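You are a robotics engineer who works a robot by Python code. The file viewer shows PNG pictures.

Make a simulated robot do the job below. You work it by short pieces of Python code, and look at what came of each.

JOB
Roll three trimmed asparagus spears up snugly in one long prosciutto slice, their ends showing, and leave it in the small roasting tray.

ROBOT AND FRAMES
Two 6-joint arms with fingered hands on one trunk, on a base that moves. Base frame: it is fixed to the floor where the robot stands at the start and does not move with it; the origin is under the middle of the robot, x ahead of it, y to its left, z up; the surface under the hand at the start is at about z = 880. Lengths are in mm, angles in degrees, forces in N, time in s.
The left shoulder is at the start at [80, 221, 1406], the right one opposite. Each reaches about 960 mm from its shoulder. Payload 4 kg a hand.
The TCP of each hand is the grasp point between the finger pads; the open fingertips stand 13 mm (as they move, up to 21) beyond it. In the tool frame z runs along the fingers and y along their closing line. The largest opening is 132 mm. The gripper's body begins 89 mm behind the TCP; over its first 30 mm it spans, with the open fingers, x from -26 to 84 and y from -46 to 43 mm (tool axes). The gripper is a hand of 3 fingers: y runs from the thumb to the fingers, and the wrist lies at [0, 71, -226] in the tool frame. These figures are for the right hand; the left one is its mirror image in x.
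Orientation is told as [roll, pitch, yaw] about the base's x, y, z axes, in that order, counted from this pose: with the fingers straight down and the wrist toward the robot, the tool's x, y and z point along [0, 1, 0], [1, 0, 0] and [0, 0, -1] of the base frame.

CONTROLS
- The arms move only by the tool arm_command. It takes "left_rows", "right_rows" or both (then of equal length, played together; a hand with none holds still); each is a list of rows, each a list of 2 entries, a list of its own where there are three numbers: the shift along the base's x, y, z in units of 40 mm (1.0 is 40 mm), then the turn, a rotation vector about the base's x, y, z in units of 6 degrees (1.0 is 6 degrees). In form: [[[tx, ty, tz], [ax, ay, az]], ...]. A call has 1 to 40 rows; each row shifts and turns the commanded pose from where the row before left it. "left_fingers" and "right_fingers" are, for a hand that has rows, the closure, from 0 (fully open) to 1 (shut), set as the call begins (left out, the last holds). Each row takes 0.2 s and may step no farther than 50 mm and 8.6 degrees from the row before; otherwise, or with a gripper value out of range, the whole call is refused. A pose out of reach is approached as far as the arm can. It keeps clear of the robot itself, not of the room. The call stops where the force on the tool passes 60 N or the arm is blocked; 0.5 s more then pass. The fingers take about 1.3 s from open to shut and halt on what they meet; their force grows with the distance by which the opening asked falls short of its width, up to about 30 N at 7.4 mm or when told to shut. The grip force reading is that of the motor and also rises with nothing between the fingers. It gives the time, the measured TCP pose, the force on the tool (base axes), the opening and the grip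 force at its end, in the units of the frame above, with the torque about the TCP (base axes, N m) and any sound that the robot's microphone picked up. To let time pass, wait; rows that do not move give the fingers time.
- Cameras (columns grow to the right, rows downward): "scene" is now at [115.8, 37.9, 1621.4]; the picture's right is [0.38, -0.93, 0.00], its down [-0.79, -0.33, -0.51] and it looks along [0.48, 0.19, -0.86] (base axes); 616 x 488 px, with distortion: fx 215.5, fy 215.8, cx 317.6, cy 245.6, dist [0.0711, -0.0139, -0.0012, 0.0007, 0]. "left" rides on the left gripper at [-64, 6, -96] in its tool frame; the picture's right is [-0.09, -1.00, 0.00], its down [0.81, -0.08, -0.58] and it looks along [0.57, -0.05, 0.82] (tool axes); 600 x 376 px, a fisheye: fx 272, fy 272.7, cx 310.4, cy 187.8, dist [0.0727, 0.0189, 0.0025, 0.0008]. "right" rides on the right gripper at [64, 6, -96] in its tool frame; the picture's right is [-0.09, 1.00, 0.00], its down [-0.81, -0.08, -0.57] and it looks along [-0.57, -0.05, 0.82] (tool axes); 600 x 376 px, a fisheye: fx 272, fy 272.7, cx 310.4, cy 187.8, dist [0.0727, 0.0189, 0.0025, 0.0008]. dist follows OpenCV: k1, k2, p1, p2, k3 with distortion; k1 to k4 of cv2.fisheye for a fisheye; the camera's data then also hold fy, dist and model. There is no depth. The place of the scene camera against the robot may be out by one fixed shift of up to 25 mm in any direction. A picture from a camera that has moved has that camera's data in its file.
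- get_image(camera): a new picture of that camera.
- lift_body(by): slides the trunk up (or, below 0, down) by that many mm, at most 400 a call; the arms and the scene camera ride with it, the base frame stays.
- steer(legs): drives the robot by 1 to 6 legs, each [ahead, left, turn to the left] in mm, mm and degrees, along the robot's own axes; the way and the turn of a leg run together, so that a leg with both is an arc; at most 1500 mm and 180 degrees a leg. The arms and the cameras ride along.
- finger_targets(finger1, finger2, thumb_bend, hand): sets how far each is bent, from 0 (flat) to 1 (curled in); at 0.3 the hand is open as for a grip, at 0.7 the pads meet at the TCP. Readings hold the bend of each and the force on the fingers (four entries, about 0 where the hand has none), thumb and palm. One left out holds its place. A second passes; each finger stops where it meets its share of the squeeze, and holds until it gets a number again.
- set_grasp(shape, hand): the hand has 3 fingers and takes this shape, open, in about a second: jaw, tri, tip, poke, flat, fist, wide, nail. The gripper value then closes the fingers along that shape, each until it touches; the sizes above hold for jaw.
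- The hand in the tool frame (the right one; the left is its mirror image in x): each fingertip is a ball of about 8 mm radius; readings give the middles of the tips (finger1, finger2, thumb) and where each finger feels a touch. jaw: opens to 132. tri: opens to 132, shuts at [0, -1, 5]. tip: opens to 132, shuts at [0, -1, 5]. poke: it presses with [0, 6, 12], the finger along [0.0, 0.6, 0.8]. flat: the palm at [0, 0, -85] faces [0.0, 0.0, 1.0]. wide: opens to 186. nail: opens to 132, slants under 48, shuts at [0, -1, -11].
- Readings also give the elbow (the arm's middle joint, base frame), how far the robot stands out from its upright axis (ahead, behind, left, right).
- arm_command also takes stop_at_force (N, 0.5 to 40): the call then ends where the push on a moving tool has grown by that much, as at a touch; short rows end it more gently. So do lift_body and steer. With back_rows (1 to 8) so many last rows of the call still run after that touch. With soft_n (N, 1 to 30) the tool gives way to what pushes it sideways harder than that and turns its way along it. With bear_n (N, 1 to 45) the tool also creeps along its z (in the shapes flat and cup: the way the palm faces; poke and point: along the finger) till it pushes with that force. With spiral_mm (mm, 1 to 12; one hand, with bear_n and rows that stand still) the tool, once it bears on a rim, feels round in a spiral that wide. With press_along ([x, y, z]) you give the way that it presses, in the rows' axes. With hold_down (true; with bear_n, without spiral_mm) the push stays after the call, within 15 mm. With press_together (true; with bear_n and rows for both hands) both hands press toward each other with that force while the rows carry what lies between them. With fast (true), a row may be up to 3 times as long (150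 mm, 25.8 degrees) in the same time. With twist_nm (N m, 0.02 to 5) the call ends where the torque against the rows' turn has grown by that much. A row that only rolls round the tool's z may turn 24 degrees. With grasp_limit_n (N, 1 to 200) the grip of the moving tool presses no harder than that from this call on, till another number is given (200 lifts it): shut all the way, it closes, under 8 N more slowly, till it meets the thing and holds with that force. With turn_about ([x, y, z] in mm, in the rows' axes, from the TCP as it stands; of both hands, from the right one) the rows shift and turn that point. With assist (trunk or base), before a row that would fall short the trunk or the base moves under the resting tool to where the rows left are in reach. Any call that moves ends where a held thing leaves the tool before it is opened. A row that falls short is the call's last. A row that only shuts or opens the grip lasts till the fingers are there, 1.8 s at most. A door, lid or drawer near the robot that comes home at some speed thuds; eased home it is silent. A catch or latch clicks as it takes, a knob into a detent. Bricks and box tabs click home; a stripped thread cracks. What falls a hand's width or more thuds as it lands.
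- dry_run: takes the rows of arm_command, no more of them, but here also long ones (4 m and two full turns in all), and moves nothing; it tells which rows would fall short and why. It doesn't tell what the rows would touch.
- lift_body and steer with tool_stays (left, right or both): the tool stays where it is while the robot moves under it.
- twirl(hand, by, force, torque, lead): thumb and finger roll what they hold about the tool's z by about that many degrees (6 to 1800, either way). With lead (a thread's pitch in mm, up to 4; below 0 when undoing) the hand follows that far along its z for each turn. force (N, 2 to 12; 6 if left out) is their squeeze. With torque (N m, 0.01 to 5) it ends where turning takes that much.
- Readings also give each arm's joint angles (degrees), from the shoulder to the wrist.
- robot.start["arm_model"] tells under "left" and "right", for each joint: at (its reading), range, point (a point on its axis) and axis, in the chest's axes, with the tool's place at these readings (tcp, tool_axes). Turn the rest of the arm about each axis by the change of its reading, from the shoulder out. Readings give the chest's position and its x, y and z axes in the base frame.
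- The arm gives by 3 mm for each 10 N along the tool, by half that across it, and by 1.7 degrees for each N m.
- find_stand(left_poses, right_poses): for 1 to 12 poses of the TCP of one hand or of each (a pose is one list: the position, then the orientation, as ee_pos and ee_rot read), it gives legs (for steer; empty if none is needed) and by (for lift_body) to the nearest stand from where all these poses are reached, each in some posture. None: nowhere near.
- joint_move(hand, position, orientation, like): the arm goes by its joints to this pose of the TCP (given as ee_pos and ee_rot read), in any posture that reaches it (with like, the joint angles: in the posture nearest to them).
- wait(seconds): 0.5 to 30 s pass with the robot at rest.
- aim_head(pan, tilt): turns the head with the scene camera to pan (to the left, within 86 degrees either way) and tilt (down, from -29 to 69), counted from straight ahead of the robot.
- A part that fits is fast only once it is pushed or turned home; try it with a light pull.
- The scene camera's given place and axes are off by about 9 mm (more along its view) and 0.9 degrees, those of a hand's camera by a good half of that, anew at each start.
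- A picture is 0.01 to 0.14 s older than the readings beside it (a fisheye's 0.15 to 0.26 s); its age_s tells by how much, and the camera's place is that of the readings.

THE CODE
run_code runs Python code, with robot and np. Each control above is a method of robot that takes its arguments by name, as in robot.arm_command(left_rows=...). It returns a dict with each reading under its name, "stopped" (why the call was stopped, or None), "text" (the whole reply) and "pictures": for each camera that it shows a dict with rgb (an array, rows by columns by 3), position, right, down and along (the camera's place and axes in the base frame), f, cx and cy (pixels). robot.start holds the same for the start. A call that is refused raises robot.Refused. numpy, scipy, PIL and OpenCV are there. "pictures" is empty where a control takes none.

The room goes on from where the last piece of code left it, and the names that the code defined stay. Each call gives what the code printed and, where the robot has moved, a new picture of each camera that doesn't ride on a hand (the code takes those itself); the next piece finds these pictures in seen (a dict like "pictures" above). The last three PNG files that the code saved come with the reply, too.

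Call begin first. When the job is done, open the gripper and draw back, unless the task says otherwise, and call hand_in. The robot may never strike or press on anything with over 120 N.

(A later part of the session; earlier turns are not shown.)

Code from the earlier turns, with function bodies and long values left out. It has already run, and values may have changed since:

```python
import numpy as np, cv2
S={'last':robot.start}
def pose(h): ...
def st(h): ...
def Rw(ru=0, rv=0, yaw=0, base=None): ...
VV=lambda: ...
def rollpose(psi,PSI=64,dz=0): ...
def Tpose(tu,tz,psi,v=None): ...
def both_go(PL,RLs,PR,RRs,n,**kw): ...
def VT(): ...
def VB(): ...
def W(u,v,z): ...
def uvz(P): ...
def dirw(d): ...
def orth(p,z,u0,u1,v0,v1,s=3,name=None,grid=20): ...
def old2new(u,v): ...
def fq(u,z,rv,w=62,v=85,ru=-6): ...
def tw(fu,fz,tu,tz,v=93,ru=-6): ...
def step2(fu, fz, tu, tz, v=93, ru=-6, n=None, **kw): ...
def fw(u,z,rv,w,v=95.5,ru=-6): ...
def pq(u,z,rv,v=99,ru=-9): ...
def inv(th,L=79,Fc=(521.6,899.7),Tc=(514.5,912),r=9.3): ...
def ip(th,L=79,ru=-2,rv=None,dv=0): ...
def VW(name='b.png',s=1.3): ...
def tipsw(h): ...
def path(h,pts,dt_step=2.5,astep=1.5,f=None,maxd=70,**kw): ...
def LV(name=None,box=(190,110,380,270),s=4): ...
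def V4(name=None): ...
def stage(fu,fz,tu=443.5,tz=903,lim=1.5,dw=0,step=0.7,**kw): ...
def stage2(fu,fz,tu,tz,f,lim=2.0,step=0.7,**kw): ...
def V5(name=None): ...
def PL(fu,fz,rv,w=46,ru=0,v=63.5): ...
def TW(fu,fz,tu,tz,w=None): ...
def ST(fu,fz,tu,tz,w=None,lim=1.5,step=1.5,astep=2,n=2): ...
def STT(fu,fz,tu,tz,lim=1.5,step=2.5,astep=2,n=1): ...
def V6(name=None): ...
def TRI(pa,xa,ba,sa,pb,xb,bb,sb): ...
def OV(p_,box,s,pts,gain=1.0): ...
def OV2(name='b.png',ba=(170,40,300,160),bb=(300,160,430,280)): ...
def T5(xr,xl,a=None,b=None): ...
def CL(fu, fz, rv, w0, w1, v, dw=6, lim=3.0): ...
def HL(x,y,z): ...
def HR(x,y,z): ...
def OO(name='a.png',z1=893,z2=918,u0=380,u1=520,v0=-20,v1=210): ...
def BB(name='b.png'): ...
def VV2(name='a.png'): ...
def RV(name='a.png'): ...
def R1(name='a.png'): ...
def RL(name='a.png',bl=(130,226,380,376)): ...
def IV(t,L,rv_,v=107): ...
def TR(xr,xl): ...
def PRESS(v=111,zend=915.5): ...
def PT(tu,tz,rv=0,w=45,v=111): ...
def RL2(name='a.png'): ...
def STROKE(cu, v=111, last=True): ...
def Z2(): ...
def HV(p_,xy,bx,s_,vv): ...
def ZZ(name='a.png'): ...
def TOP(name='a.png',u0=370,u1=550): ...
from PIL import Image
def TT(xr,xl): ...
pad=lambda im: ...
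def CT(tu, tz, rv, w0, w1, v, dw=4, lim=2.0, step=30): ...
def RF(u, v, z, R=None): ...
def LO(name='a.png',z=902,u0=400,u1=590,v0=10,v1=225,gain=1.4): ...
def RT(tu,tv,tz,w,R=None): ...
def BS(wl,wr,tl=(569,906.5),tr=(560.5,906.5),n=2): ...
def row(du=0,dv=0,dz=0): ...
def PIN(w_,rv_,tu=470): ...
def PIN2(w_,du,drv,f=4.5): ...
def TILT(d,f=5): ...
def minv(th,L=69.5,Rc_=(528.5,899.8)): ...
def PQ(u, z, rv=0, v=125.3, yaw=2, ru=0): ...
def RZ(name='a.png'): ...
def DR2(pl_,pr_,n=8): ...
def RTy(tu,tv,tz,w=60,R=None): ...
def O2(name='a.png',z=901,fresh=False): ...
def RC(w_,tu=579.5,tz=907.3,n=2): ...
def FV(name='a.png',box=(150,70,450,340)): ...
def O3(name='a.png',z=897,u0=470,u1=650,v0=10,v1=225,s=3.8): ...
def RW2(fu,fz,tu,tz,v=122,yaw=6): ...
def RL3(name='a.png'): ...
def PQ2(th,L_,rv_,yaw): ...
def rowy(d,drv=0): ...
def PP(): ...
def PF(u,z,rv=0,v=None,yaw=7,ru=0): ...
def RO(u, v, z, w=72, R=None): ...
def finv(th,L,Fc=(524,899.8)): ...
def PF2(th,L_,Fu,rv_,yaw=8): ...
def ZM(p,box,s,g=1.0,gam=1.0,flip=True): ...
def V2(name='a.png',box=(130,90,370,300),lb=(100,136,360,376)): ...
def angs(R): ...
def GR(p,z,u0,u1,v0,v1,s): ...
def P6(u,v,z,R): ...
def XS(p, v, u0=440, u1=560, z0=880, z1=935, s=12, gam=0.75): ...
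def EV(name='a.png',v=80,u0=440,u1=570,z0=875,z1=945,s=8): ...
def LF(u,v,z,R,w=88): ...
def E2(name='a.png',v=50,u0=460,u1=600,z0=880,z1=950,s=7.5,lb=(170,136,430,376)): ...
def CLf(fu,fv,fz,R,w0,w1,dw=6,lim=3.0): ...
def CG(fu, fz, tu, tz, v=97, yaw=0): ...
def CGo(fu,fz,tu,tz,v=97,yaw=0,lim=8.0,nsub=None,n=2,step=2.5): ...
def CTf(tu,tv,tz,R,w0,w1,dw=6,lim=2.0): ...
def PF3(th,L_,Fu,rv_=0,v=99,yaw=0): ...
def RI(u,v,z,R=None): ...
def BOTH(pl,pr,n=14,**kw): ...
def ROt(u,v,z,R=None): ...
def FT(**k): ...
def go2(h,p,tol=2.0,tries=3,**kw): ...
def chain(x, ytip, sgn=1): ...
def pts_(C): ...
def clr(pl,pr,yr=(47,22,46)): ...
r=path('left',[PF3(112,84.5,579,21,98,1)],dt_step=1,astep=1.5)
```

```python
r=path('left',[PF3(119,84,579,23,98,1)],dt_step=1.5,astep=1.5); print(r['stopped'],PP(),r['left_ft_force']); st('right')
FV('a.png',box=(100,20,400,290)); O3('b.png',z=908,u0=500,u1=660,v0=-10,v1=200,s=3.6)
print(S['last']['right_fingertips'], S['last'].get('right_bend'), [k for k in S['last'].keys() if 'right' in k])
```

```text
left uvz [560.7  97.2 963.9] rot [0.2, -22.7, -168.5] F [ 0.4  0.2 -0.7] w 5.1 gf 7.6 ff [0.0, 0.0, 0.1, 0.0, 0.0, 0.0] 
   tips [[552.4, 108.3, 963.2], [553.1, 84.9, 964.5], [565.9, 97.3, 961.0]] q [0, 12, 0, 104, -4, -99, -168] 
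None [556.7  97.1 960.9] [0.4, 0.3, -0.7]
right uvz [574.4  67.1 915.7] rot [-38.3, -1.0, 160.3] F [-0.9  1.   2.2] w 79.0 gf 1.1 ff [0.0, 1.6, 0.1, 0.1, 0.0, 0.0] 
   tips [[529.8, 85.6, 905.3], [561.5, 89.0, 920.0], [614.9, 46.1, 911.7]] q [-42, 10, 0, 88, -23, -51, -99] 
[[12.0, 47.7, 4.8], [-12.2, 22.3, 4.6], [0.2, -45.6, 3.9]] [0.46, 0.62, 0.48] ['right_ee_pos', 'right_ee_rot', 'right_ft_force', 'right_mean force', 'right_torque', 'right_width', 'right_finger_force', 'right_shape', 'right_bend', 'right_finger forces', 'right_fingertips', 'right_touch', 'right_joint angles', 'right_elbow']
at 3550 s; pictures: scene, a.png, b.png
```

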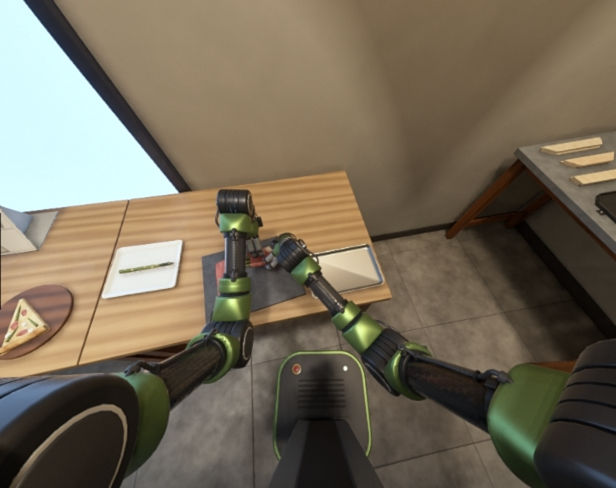

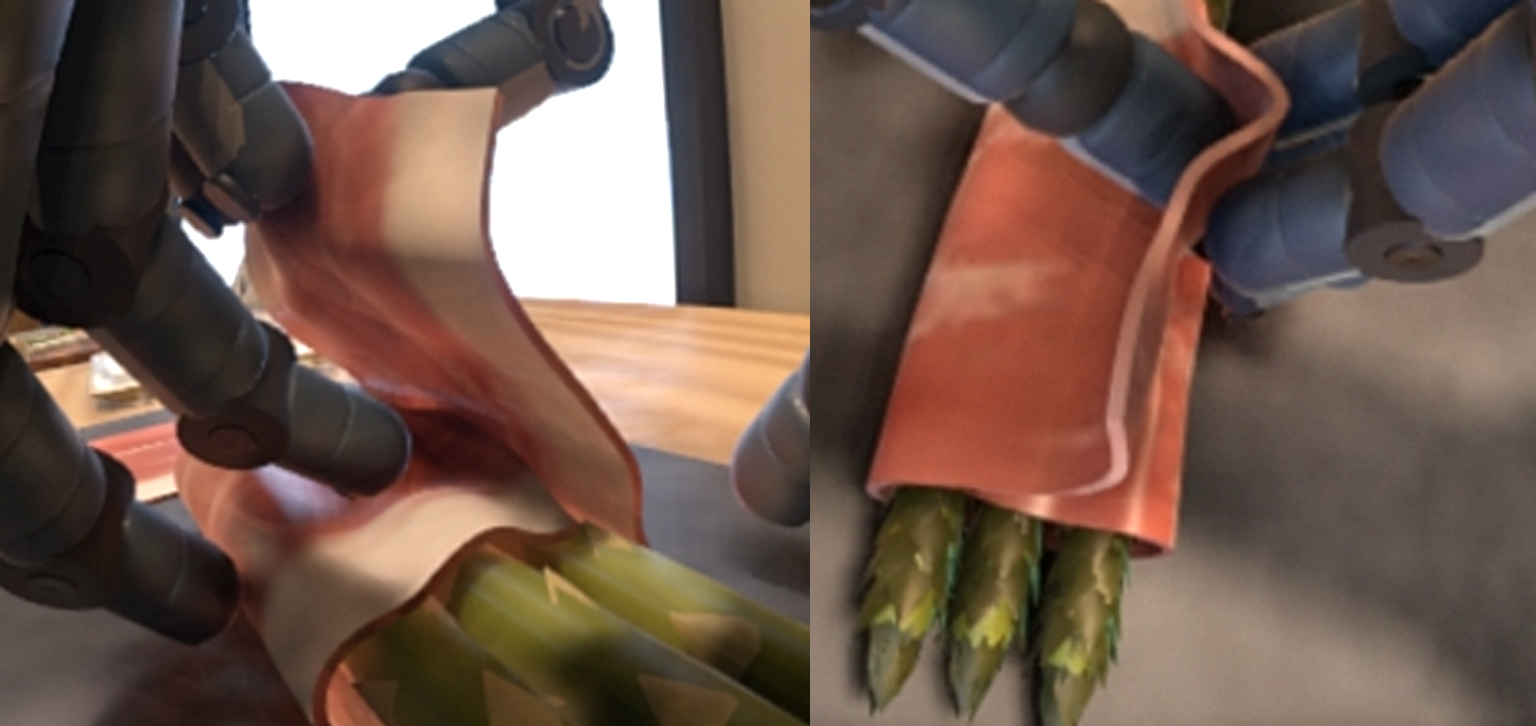

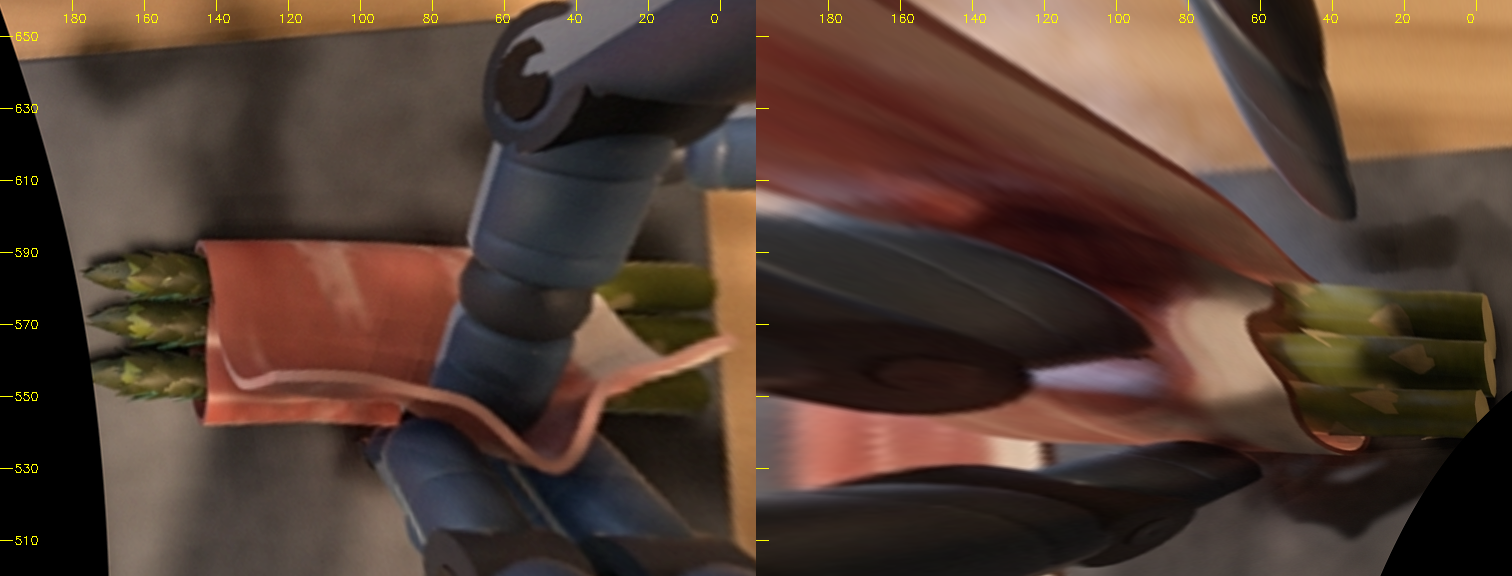

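```python
Rr=pose('right')[1]; T_=tipsw('right'); print(np.round(T_,1))
a=T_[1]
r=path('right',[RI(a[0]-1.5,a[1],a[2]+4,Rr)],dt_step=1.5); 
r=path('right',[RI(a[0]-2,76,a[2]+4,Rr)],dt_step=2.5)
FV('a.png',box=(100,20,400,290))
pr=(*uvz(pose('right')[0]),pose('right')[1])
for th,rv in ((120,23),(125,23),(130,23),(135,23),(140,23)):
    print(th,clr(PF3(th,84,579,rv,98,1),pr))
```

```text
[[529.9  85.6 905.3]
 [561.6  89.  920. ]
 [615.   46.1 911.7]]
right uvz [574.3  67.4 916.9] rot [-38.1, -0.9, 160.1] F [0.  0.8 0. ] w 79.0 gf 0.0 ff [0.0, 0.1, 0.1, 0.0, 0.1, 0.0] 
   tips [[529.7, 86.1, 906.5], [561.4, 89.4, 921.2], [614.7, 46.3, 913.0]] q [-42, 10, 0, 89, -23, -51, -99] 
right uvz [571.9  54.6 920.1] rot [-38.1, -1.0, 160.6] F [ 1.2 -0.2 -0.5] w 79.0 gf 0.1 ff [0.0, 0.0, 0.0, 0.1, 0.1, 0.1] 
   tips [[527.2, 72.9, 909.8], [558.9, 76.5, 924.4], [612.5, 33.9, 916.1]] q [-40, 9, 0, 91, -21, -51, -102] 
120 [56. 29. 83.]
125 [51. 24. 83.]
130 [46. 20. 83.]
135 [41. 16. 83.]
140 [36. 13. 82.]
at 3556 s; pictures: scene, a.png
```

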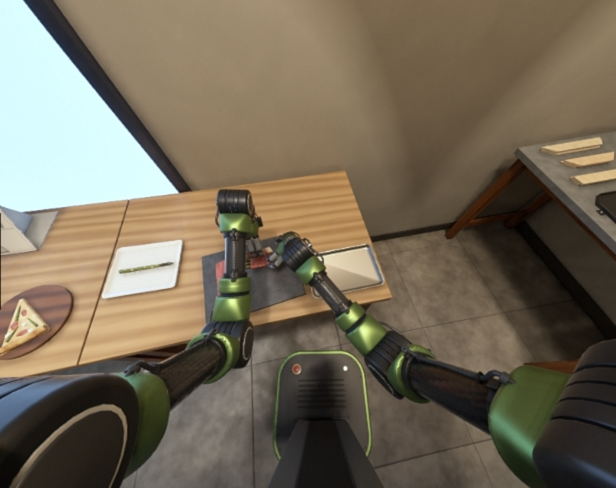

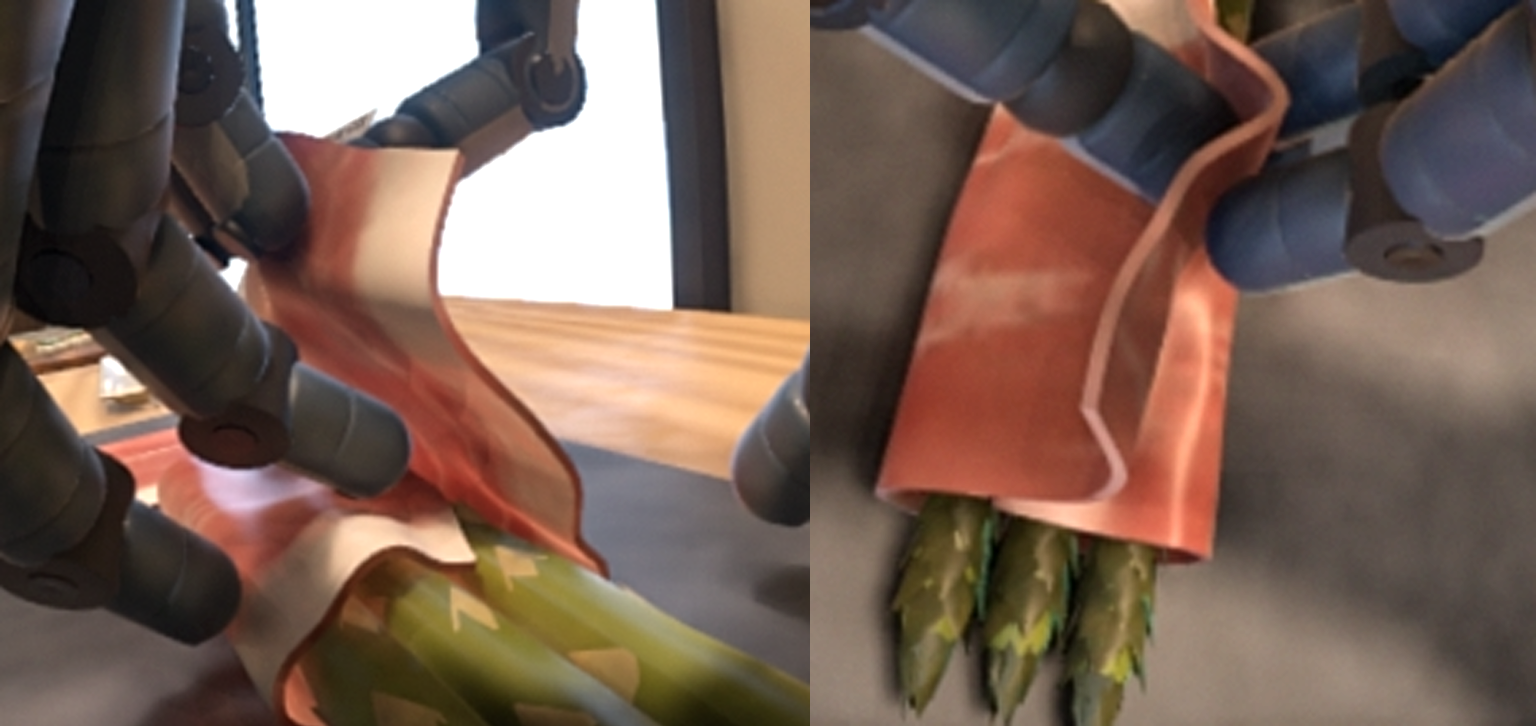

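```python
O3('b.png',z=905,u0=500,u1=660,v0=-10,v1=200,s=3.6)
Image.fromarray(XS(S['R'],47,520,620,880,980,7)).save('a.png')
```

```text
at 3557 s; pictures: scene, b.png, a.png
```

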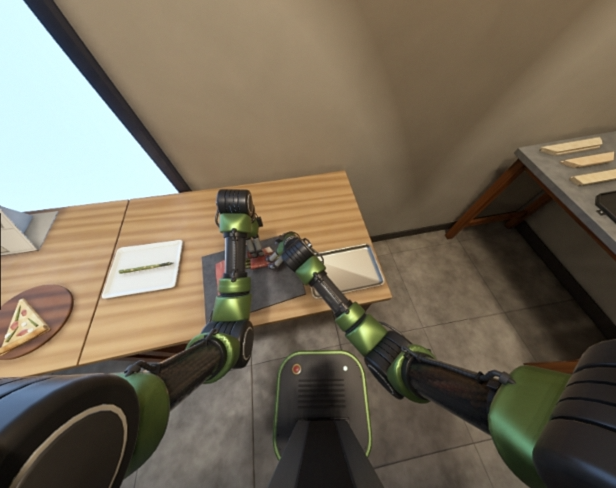

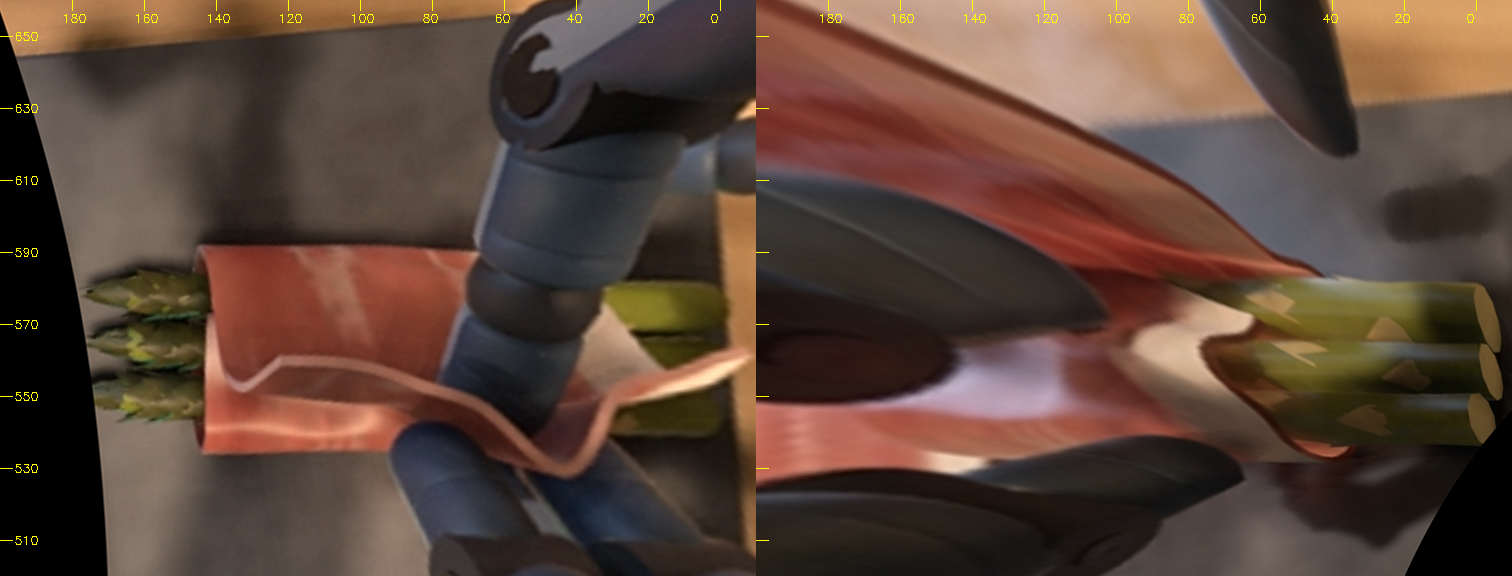

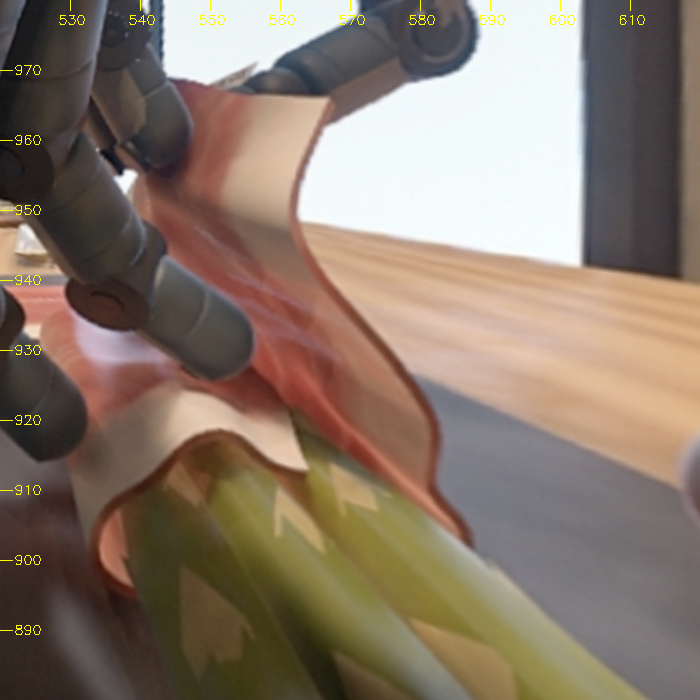

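```python
r=path('left',[PF3(116,81.5,579,22,98,1)],dt_step=1.5,astep=1.5); print(PP())
r=path('right',[RI(550,84,926,Rr)],dt_step=2.5)
r=path('right',[RI(550,84,918.0,Rr)],dt_step=1.0,stop_at_force=2.5); print(r['stopped'])
FV('a.png',box=(100,20,400,290))
```

```text
left uvz [561.   99.7 965.6] rot [0.2, -22.6, -168.6] F [-0.1 -0.1  0. ] w 5.1 gf 8.3 ff [0.1, 0.0, 0.1, 0.0, 0.0, 0.0] 
   tips [[552.8, 110.8, 964.9], [553.5, 87.4, 966.2], [566.2, 99.8, 962.7]] q [0, 12, 0, 104, -4, -99, -168] 
[557.1  99.6 962.6]
right uvz [562.   62.6 922.7] rot [-38.4, -1.1, 160.1] F [ 0.1 -0.5 -0.1] w 79.0 gf 0.0 ff [0.0, 0.0, 0.0, 0.0, 0.0, 0.1] 
   tips [[517.4, 81.3, 912.4], [549.1, 84.5, 927.1], [602.4, 41.5, 918.6]] q [-42, 8, 0, 92, -23, -52, -100] 
right uvz [563.9  61.4 913. ] rot [-38.4, -1.2, 160.1] F [0.4 0.  1.1] w 79.0 gf 0.0 ff [0.0, 0.0, 0.1, 0.1, 0.0, 0.0] 
   tips [[519.3, 80.1, 902.8], [551.0, 83.4, 917.4], [604.3, 40.3, 908.9]] q [-42, 8, 0, 91, -23, -51, -99] 
None
at 3562 s; pictures: scene, a.png
```

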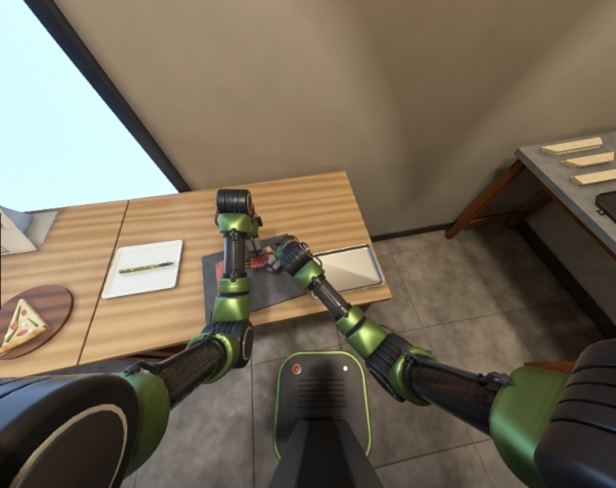

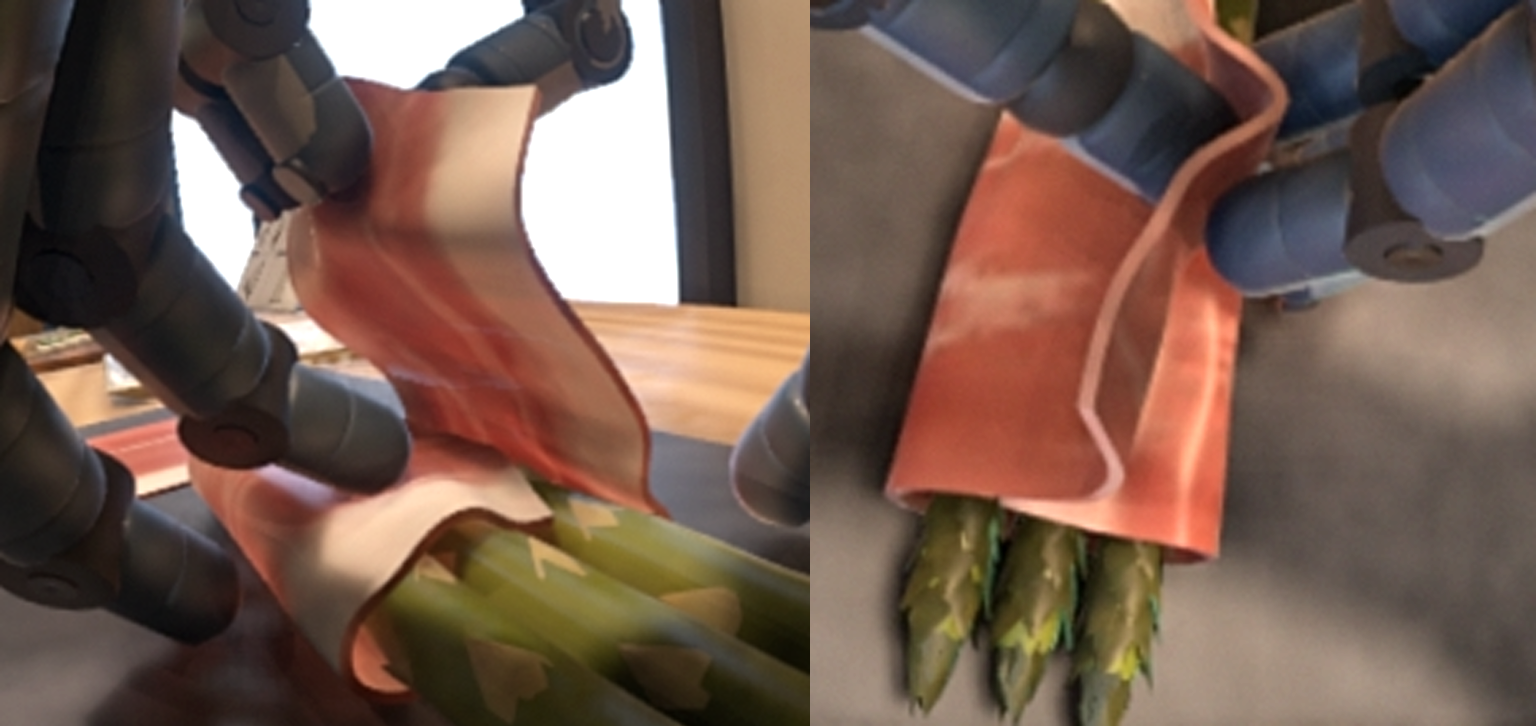

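```python
r=path('right',[RI(556,83.5,917.6,Rr),RI(562,83.5,918.0,Rr)],dt_step=1.0)
FV('a.png',box=(100,20,400,290)); O3('b.png',z=905,u0=500,u1=660,v0=-10,v1=200,s=3.6)
```

```text
right uvz [575.4  63.9 915.8] rot [-38.2, -0.7, 160.5] F [ 0.   0.  -0.4] w 79.0 gf 0.1 ff [0.1, 0.1, 0.0, 0.0, 0.0, 0.0] 
   tips [[530.7, 82.2, 905.2], [562.3, 85.8, 920.0], [615.9, 43.0, 912.1]] q [-41, 10, 0, 89, -23, -50, -100]
at 3566 s; pictures: scene, a.png, b.png
```

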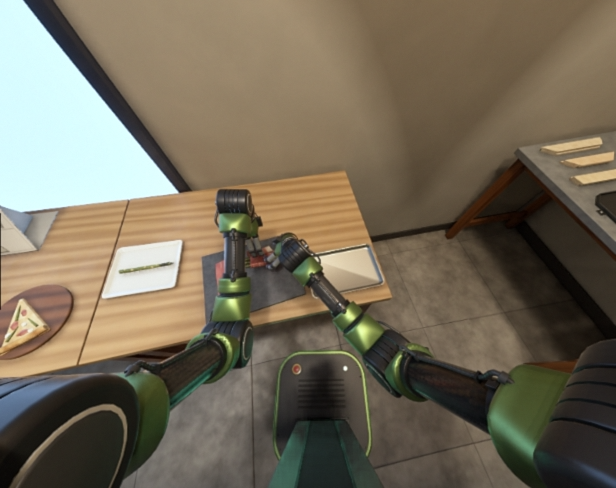

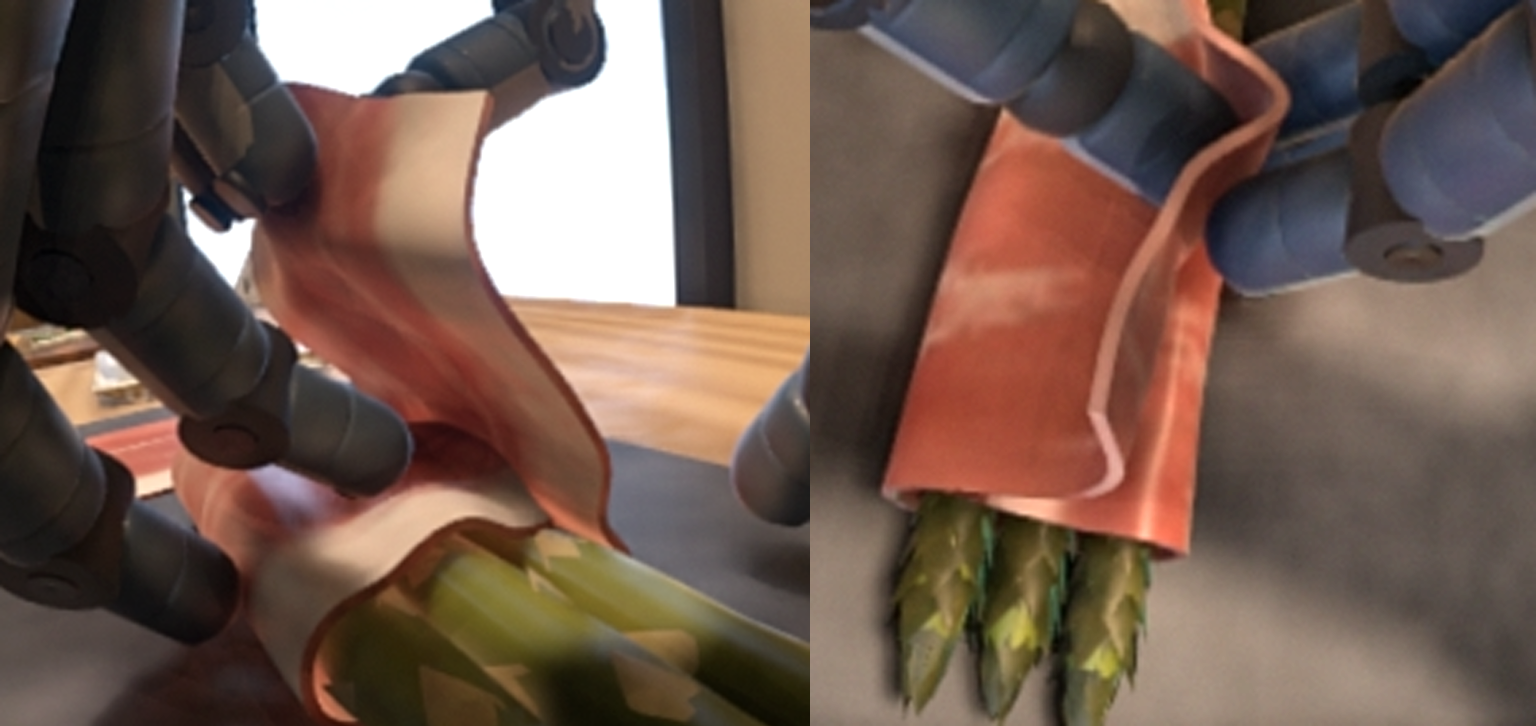

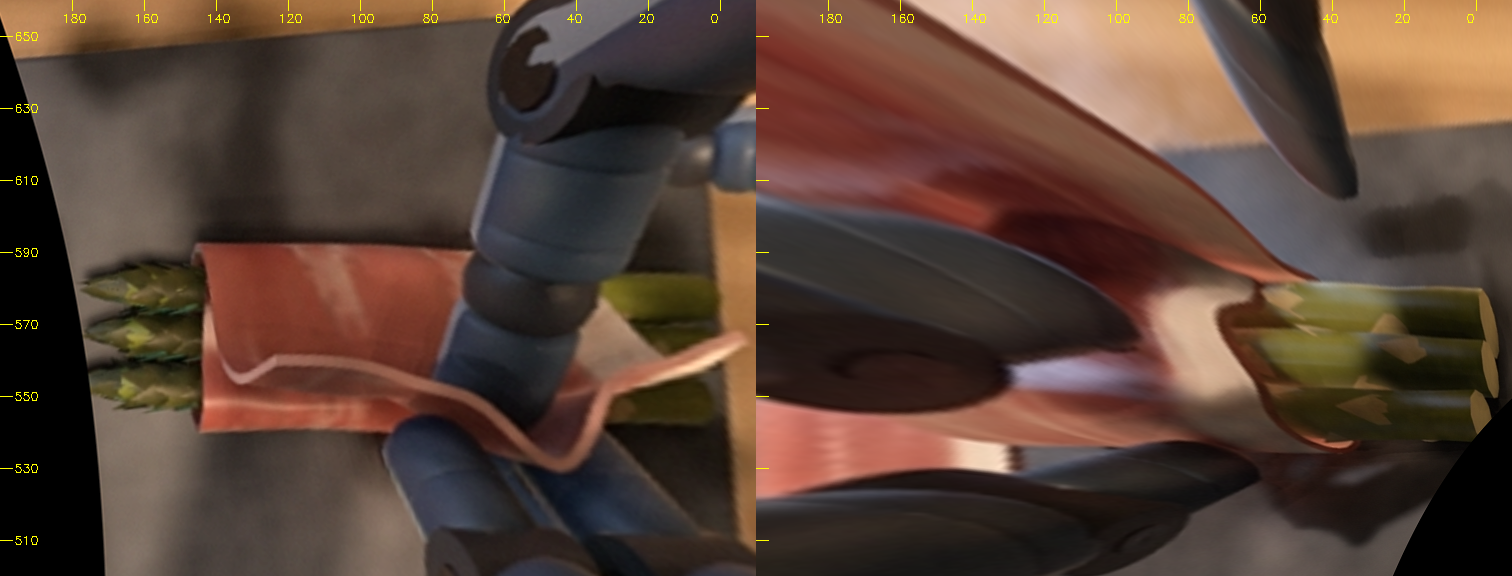

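```python
r=path('right',[RI(565.5,83,918.3,Rr)],dt_step=1.0)
pr=(*uvz(pose('right')[0]),pose('right')[1])
for th,rv in ((120,23),(125,23),(130,23),(135,23),(140,23)):
    print(th,clr(PF3(th,82,579,rv,99,1),pr))
r=path('left',[PF3(122,82,579,23,99,1)],dt_step=1.5,astep=1.5); print(PP())
FV('a.png',box=(100,20,400,290)); O3('b.png',z=905,u0=500,u1=660,v0=-10,v1=200,s=3.6)
```

```text
right uvz [577.9  59.6 914.2] rot [-38.2, -1.2, 160.5] F [0.4 1.5 3.6] w 79.1 gf 0.9 ff [0.0, 1.7, 0.1, 0.0, 0.1, 0.0] 
   tips [[533.2, 78.0, 904.0], [564.9, 81.5, 918.6], [618.5, 38.8, 910.1]] q [-40, 10, 0, 88, -22, -50, -101] 
120 [53. 27. 84.]
125 [48. 22. 84.]
130 [44. 17. 84.]
135 [39. 13. 83.]
140 [34. 10. 83.]
left uvz [559.4  98.4 962.6] rot [0.1, -22.9, -168.5] F [ 0.5  0.  -0.2] w 5.1 gf 7.6 ff [0.0, 0.1, 0.0, 0.1, 0.0, 0.0] 
   tips [[551.1, 109.5, 962.0], [551.8, 86.0, 963.2], [564.5, 98.5, 959.7]] q [0, 12, 0, 104, -4, -99, -168] 
[555.4  98.3 959.6]
at 3569 s; pictures: scene, a.png, b.png
```

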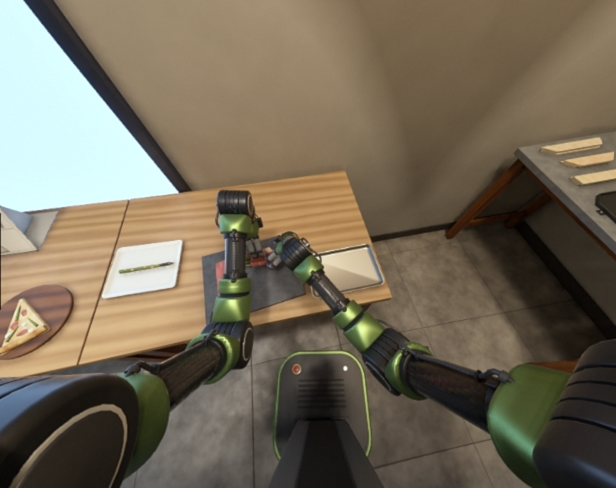

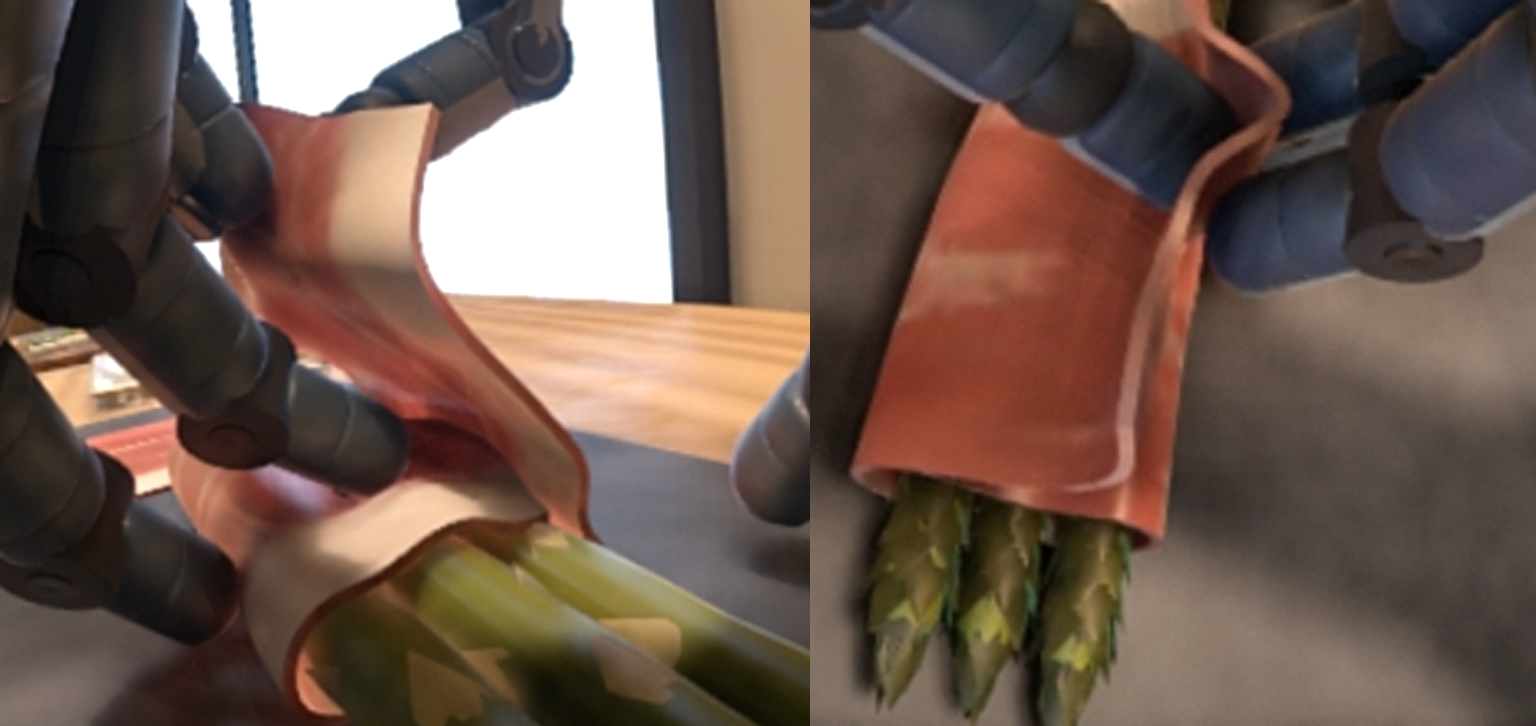

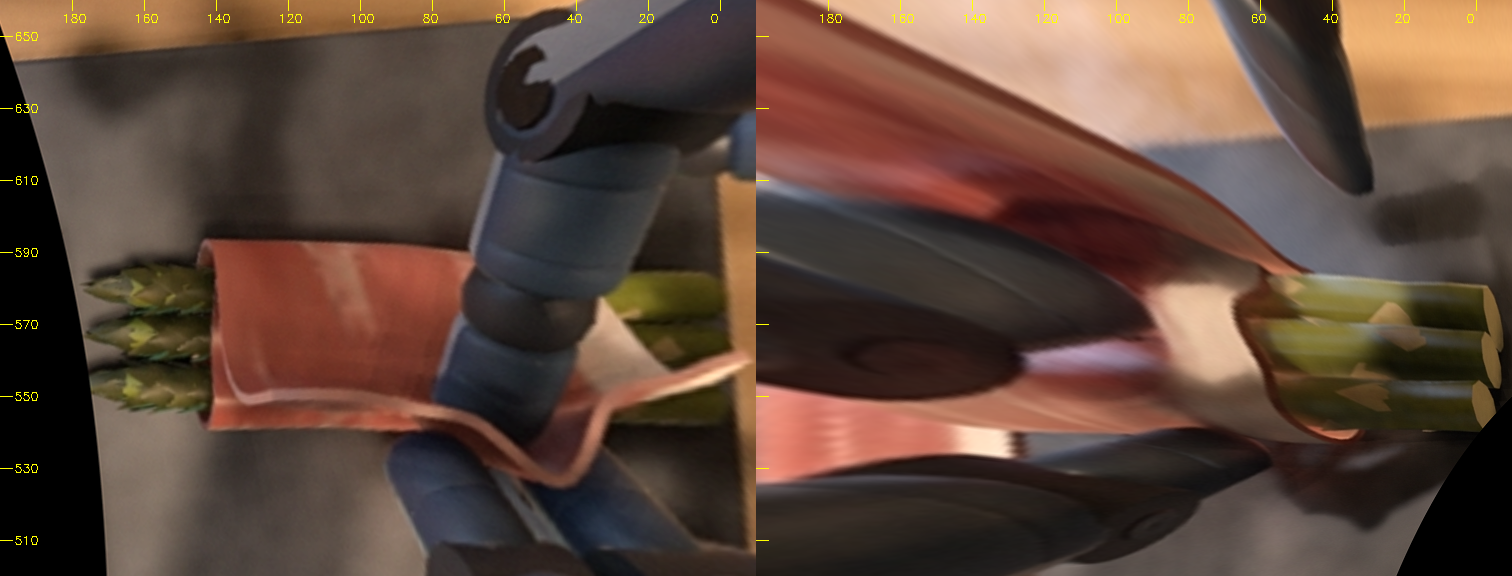

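```python
T_=tipsw('right'); o=T_[0].copy(); print(np.round(T_,1))
R2=Rw(39,-7,-30)
p=ROt(o[0],o[1],o[2]+1.5,R2)
tt=[uvz(W(*p[:3])+R2@np.array(t)) for t in S['last']['right_fingertips']]; print(np.round(tt,1))
pl=(*uvz(pose('left')[0]),pose('left')[1]); print(clr(pl,p))
```

```text
[[533.2  77.7 904. ]
 [564.9  81.3 918.6]
 [618.6  38.7 910.1]]
[[533.2  77.7 905.5]
 [562.8  82.2 923.9]
 [616.9  39.4 924.9]]
[55. 28. 74.]
at 3569 s; pictures: none, as the robot has not moved
```

```python
r=path('right',[p],dt_step=1.0,astep=1.0)
FV('a.png',box=(100,20,400,290)); O3('b.png',z=905,u0=500,u1=660,v0=-10,v1=200,s=3.6)
```

```text
right uvz [575.1  60.5 922.5] rot [-39.2, 7.2, 160.6] F [-0.8 -1.   1.3] w 78.7 gf 0.1 ff [0.0, 0.0, 0.0, 0.1, 0.1, 0.1] 
   tips [[532.2, 77.9, 905.3], [561.7, 82.5, 923.8], [615.8, 39.7, 925.1]] q [-43, 7, 0, 91, -32, -46, -95]
at 3572 s; pictures: scene, a.png, b.png
```

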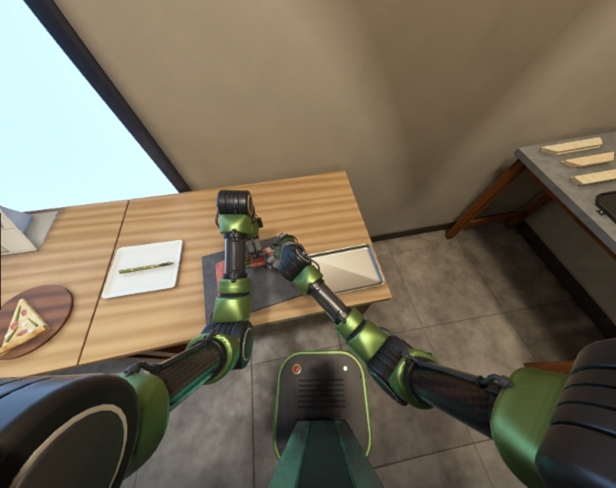

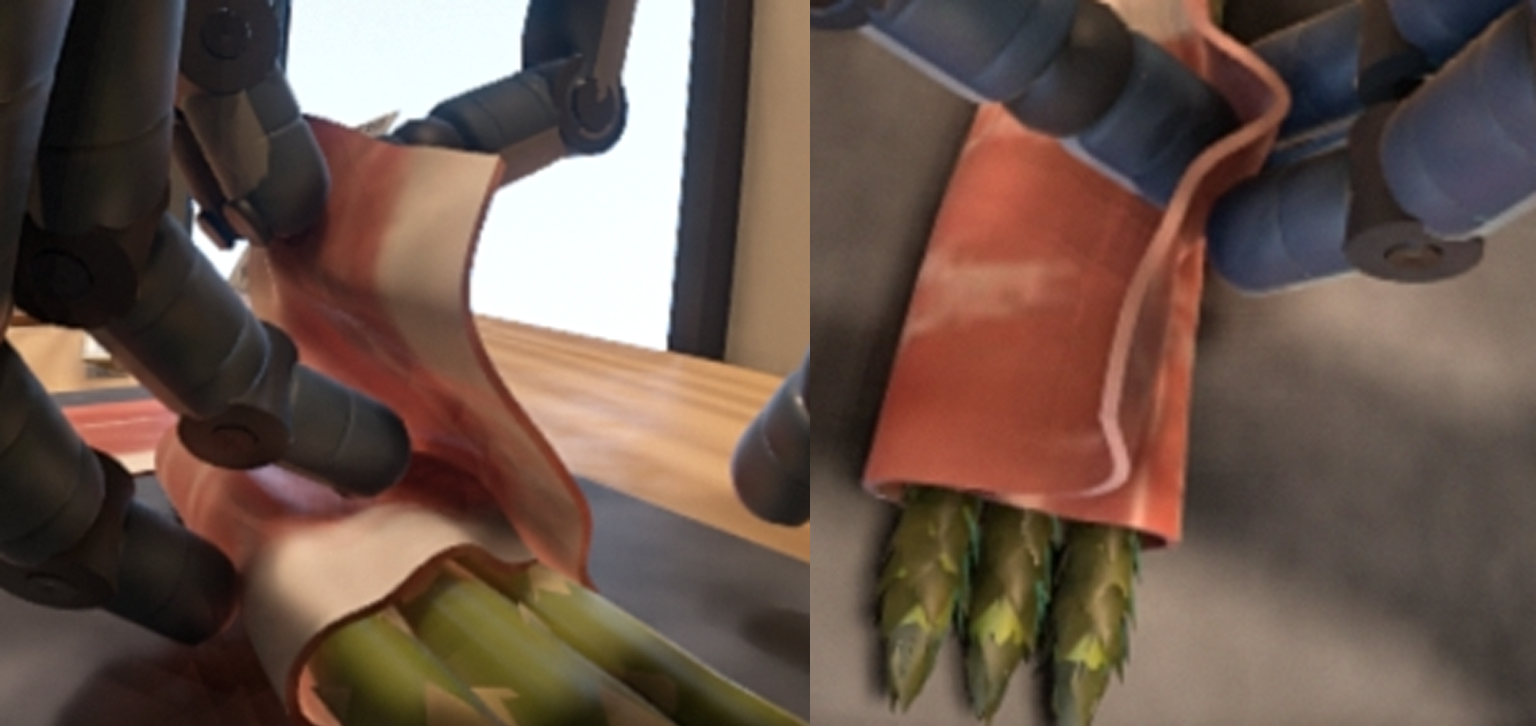

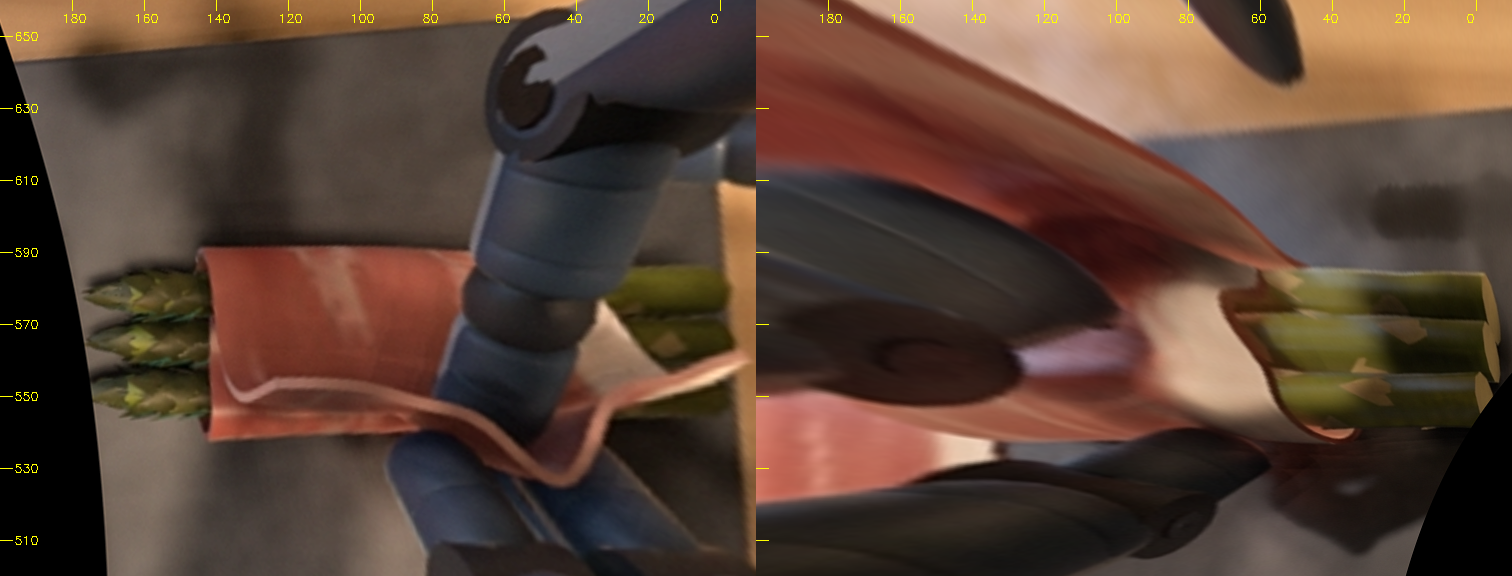

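```python
r=path('right',[ROt(530.5,70,905.3,R2),ROt(530.5,56,905,R2),ROt(533,53,904,R2)],dt_step=1.5,astep=1.0)
pr=(*uvz(pose('right')[0]),pose('right')[1])
for th,rv in ((125,23),(130,23),(135,23),(140,23),(145,23)):
    print(th,clr(PF3(th,82,579,rv,99,1),pr))
FV('a.png',box=(100,20,400,290)); O3('b.png',z=905,u0=500,u1=660,v0=-10,v1=200,s=3.6)
```

```text
right uvz [576.6  35.5 919.8] rot [-39.2, 7.0, 160.5] F [-0.8  0.  -0.6] w 78.7 gf 0.1 ff [0.0, 0.0, 0.1, 0.1, 0.0, 0.1] 
   tips [[533.7, 53.0, 902.8], [563.2, 57.5, 921.2], [617.3, 14.6, 922.2]] q [-40, 6, 0, 92, -29, -45, -99] 
125 [64. 39. 97.]
130 [60. 36. 97.]
135 [56. 34. 97.]
140 [52. 32. 96.]
145 [49. 31. 95.]
at 3577 s; pictures: scene, a.png, b.png
```

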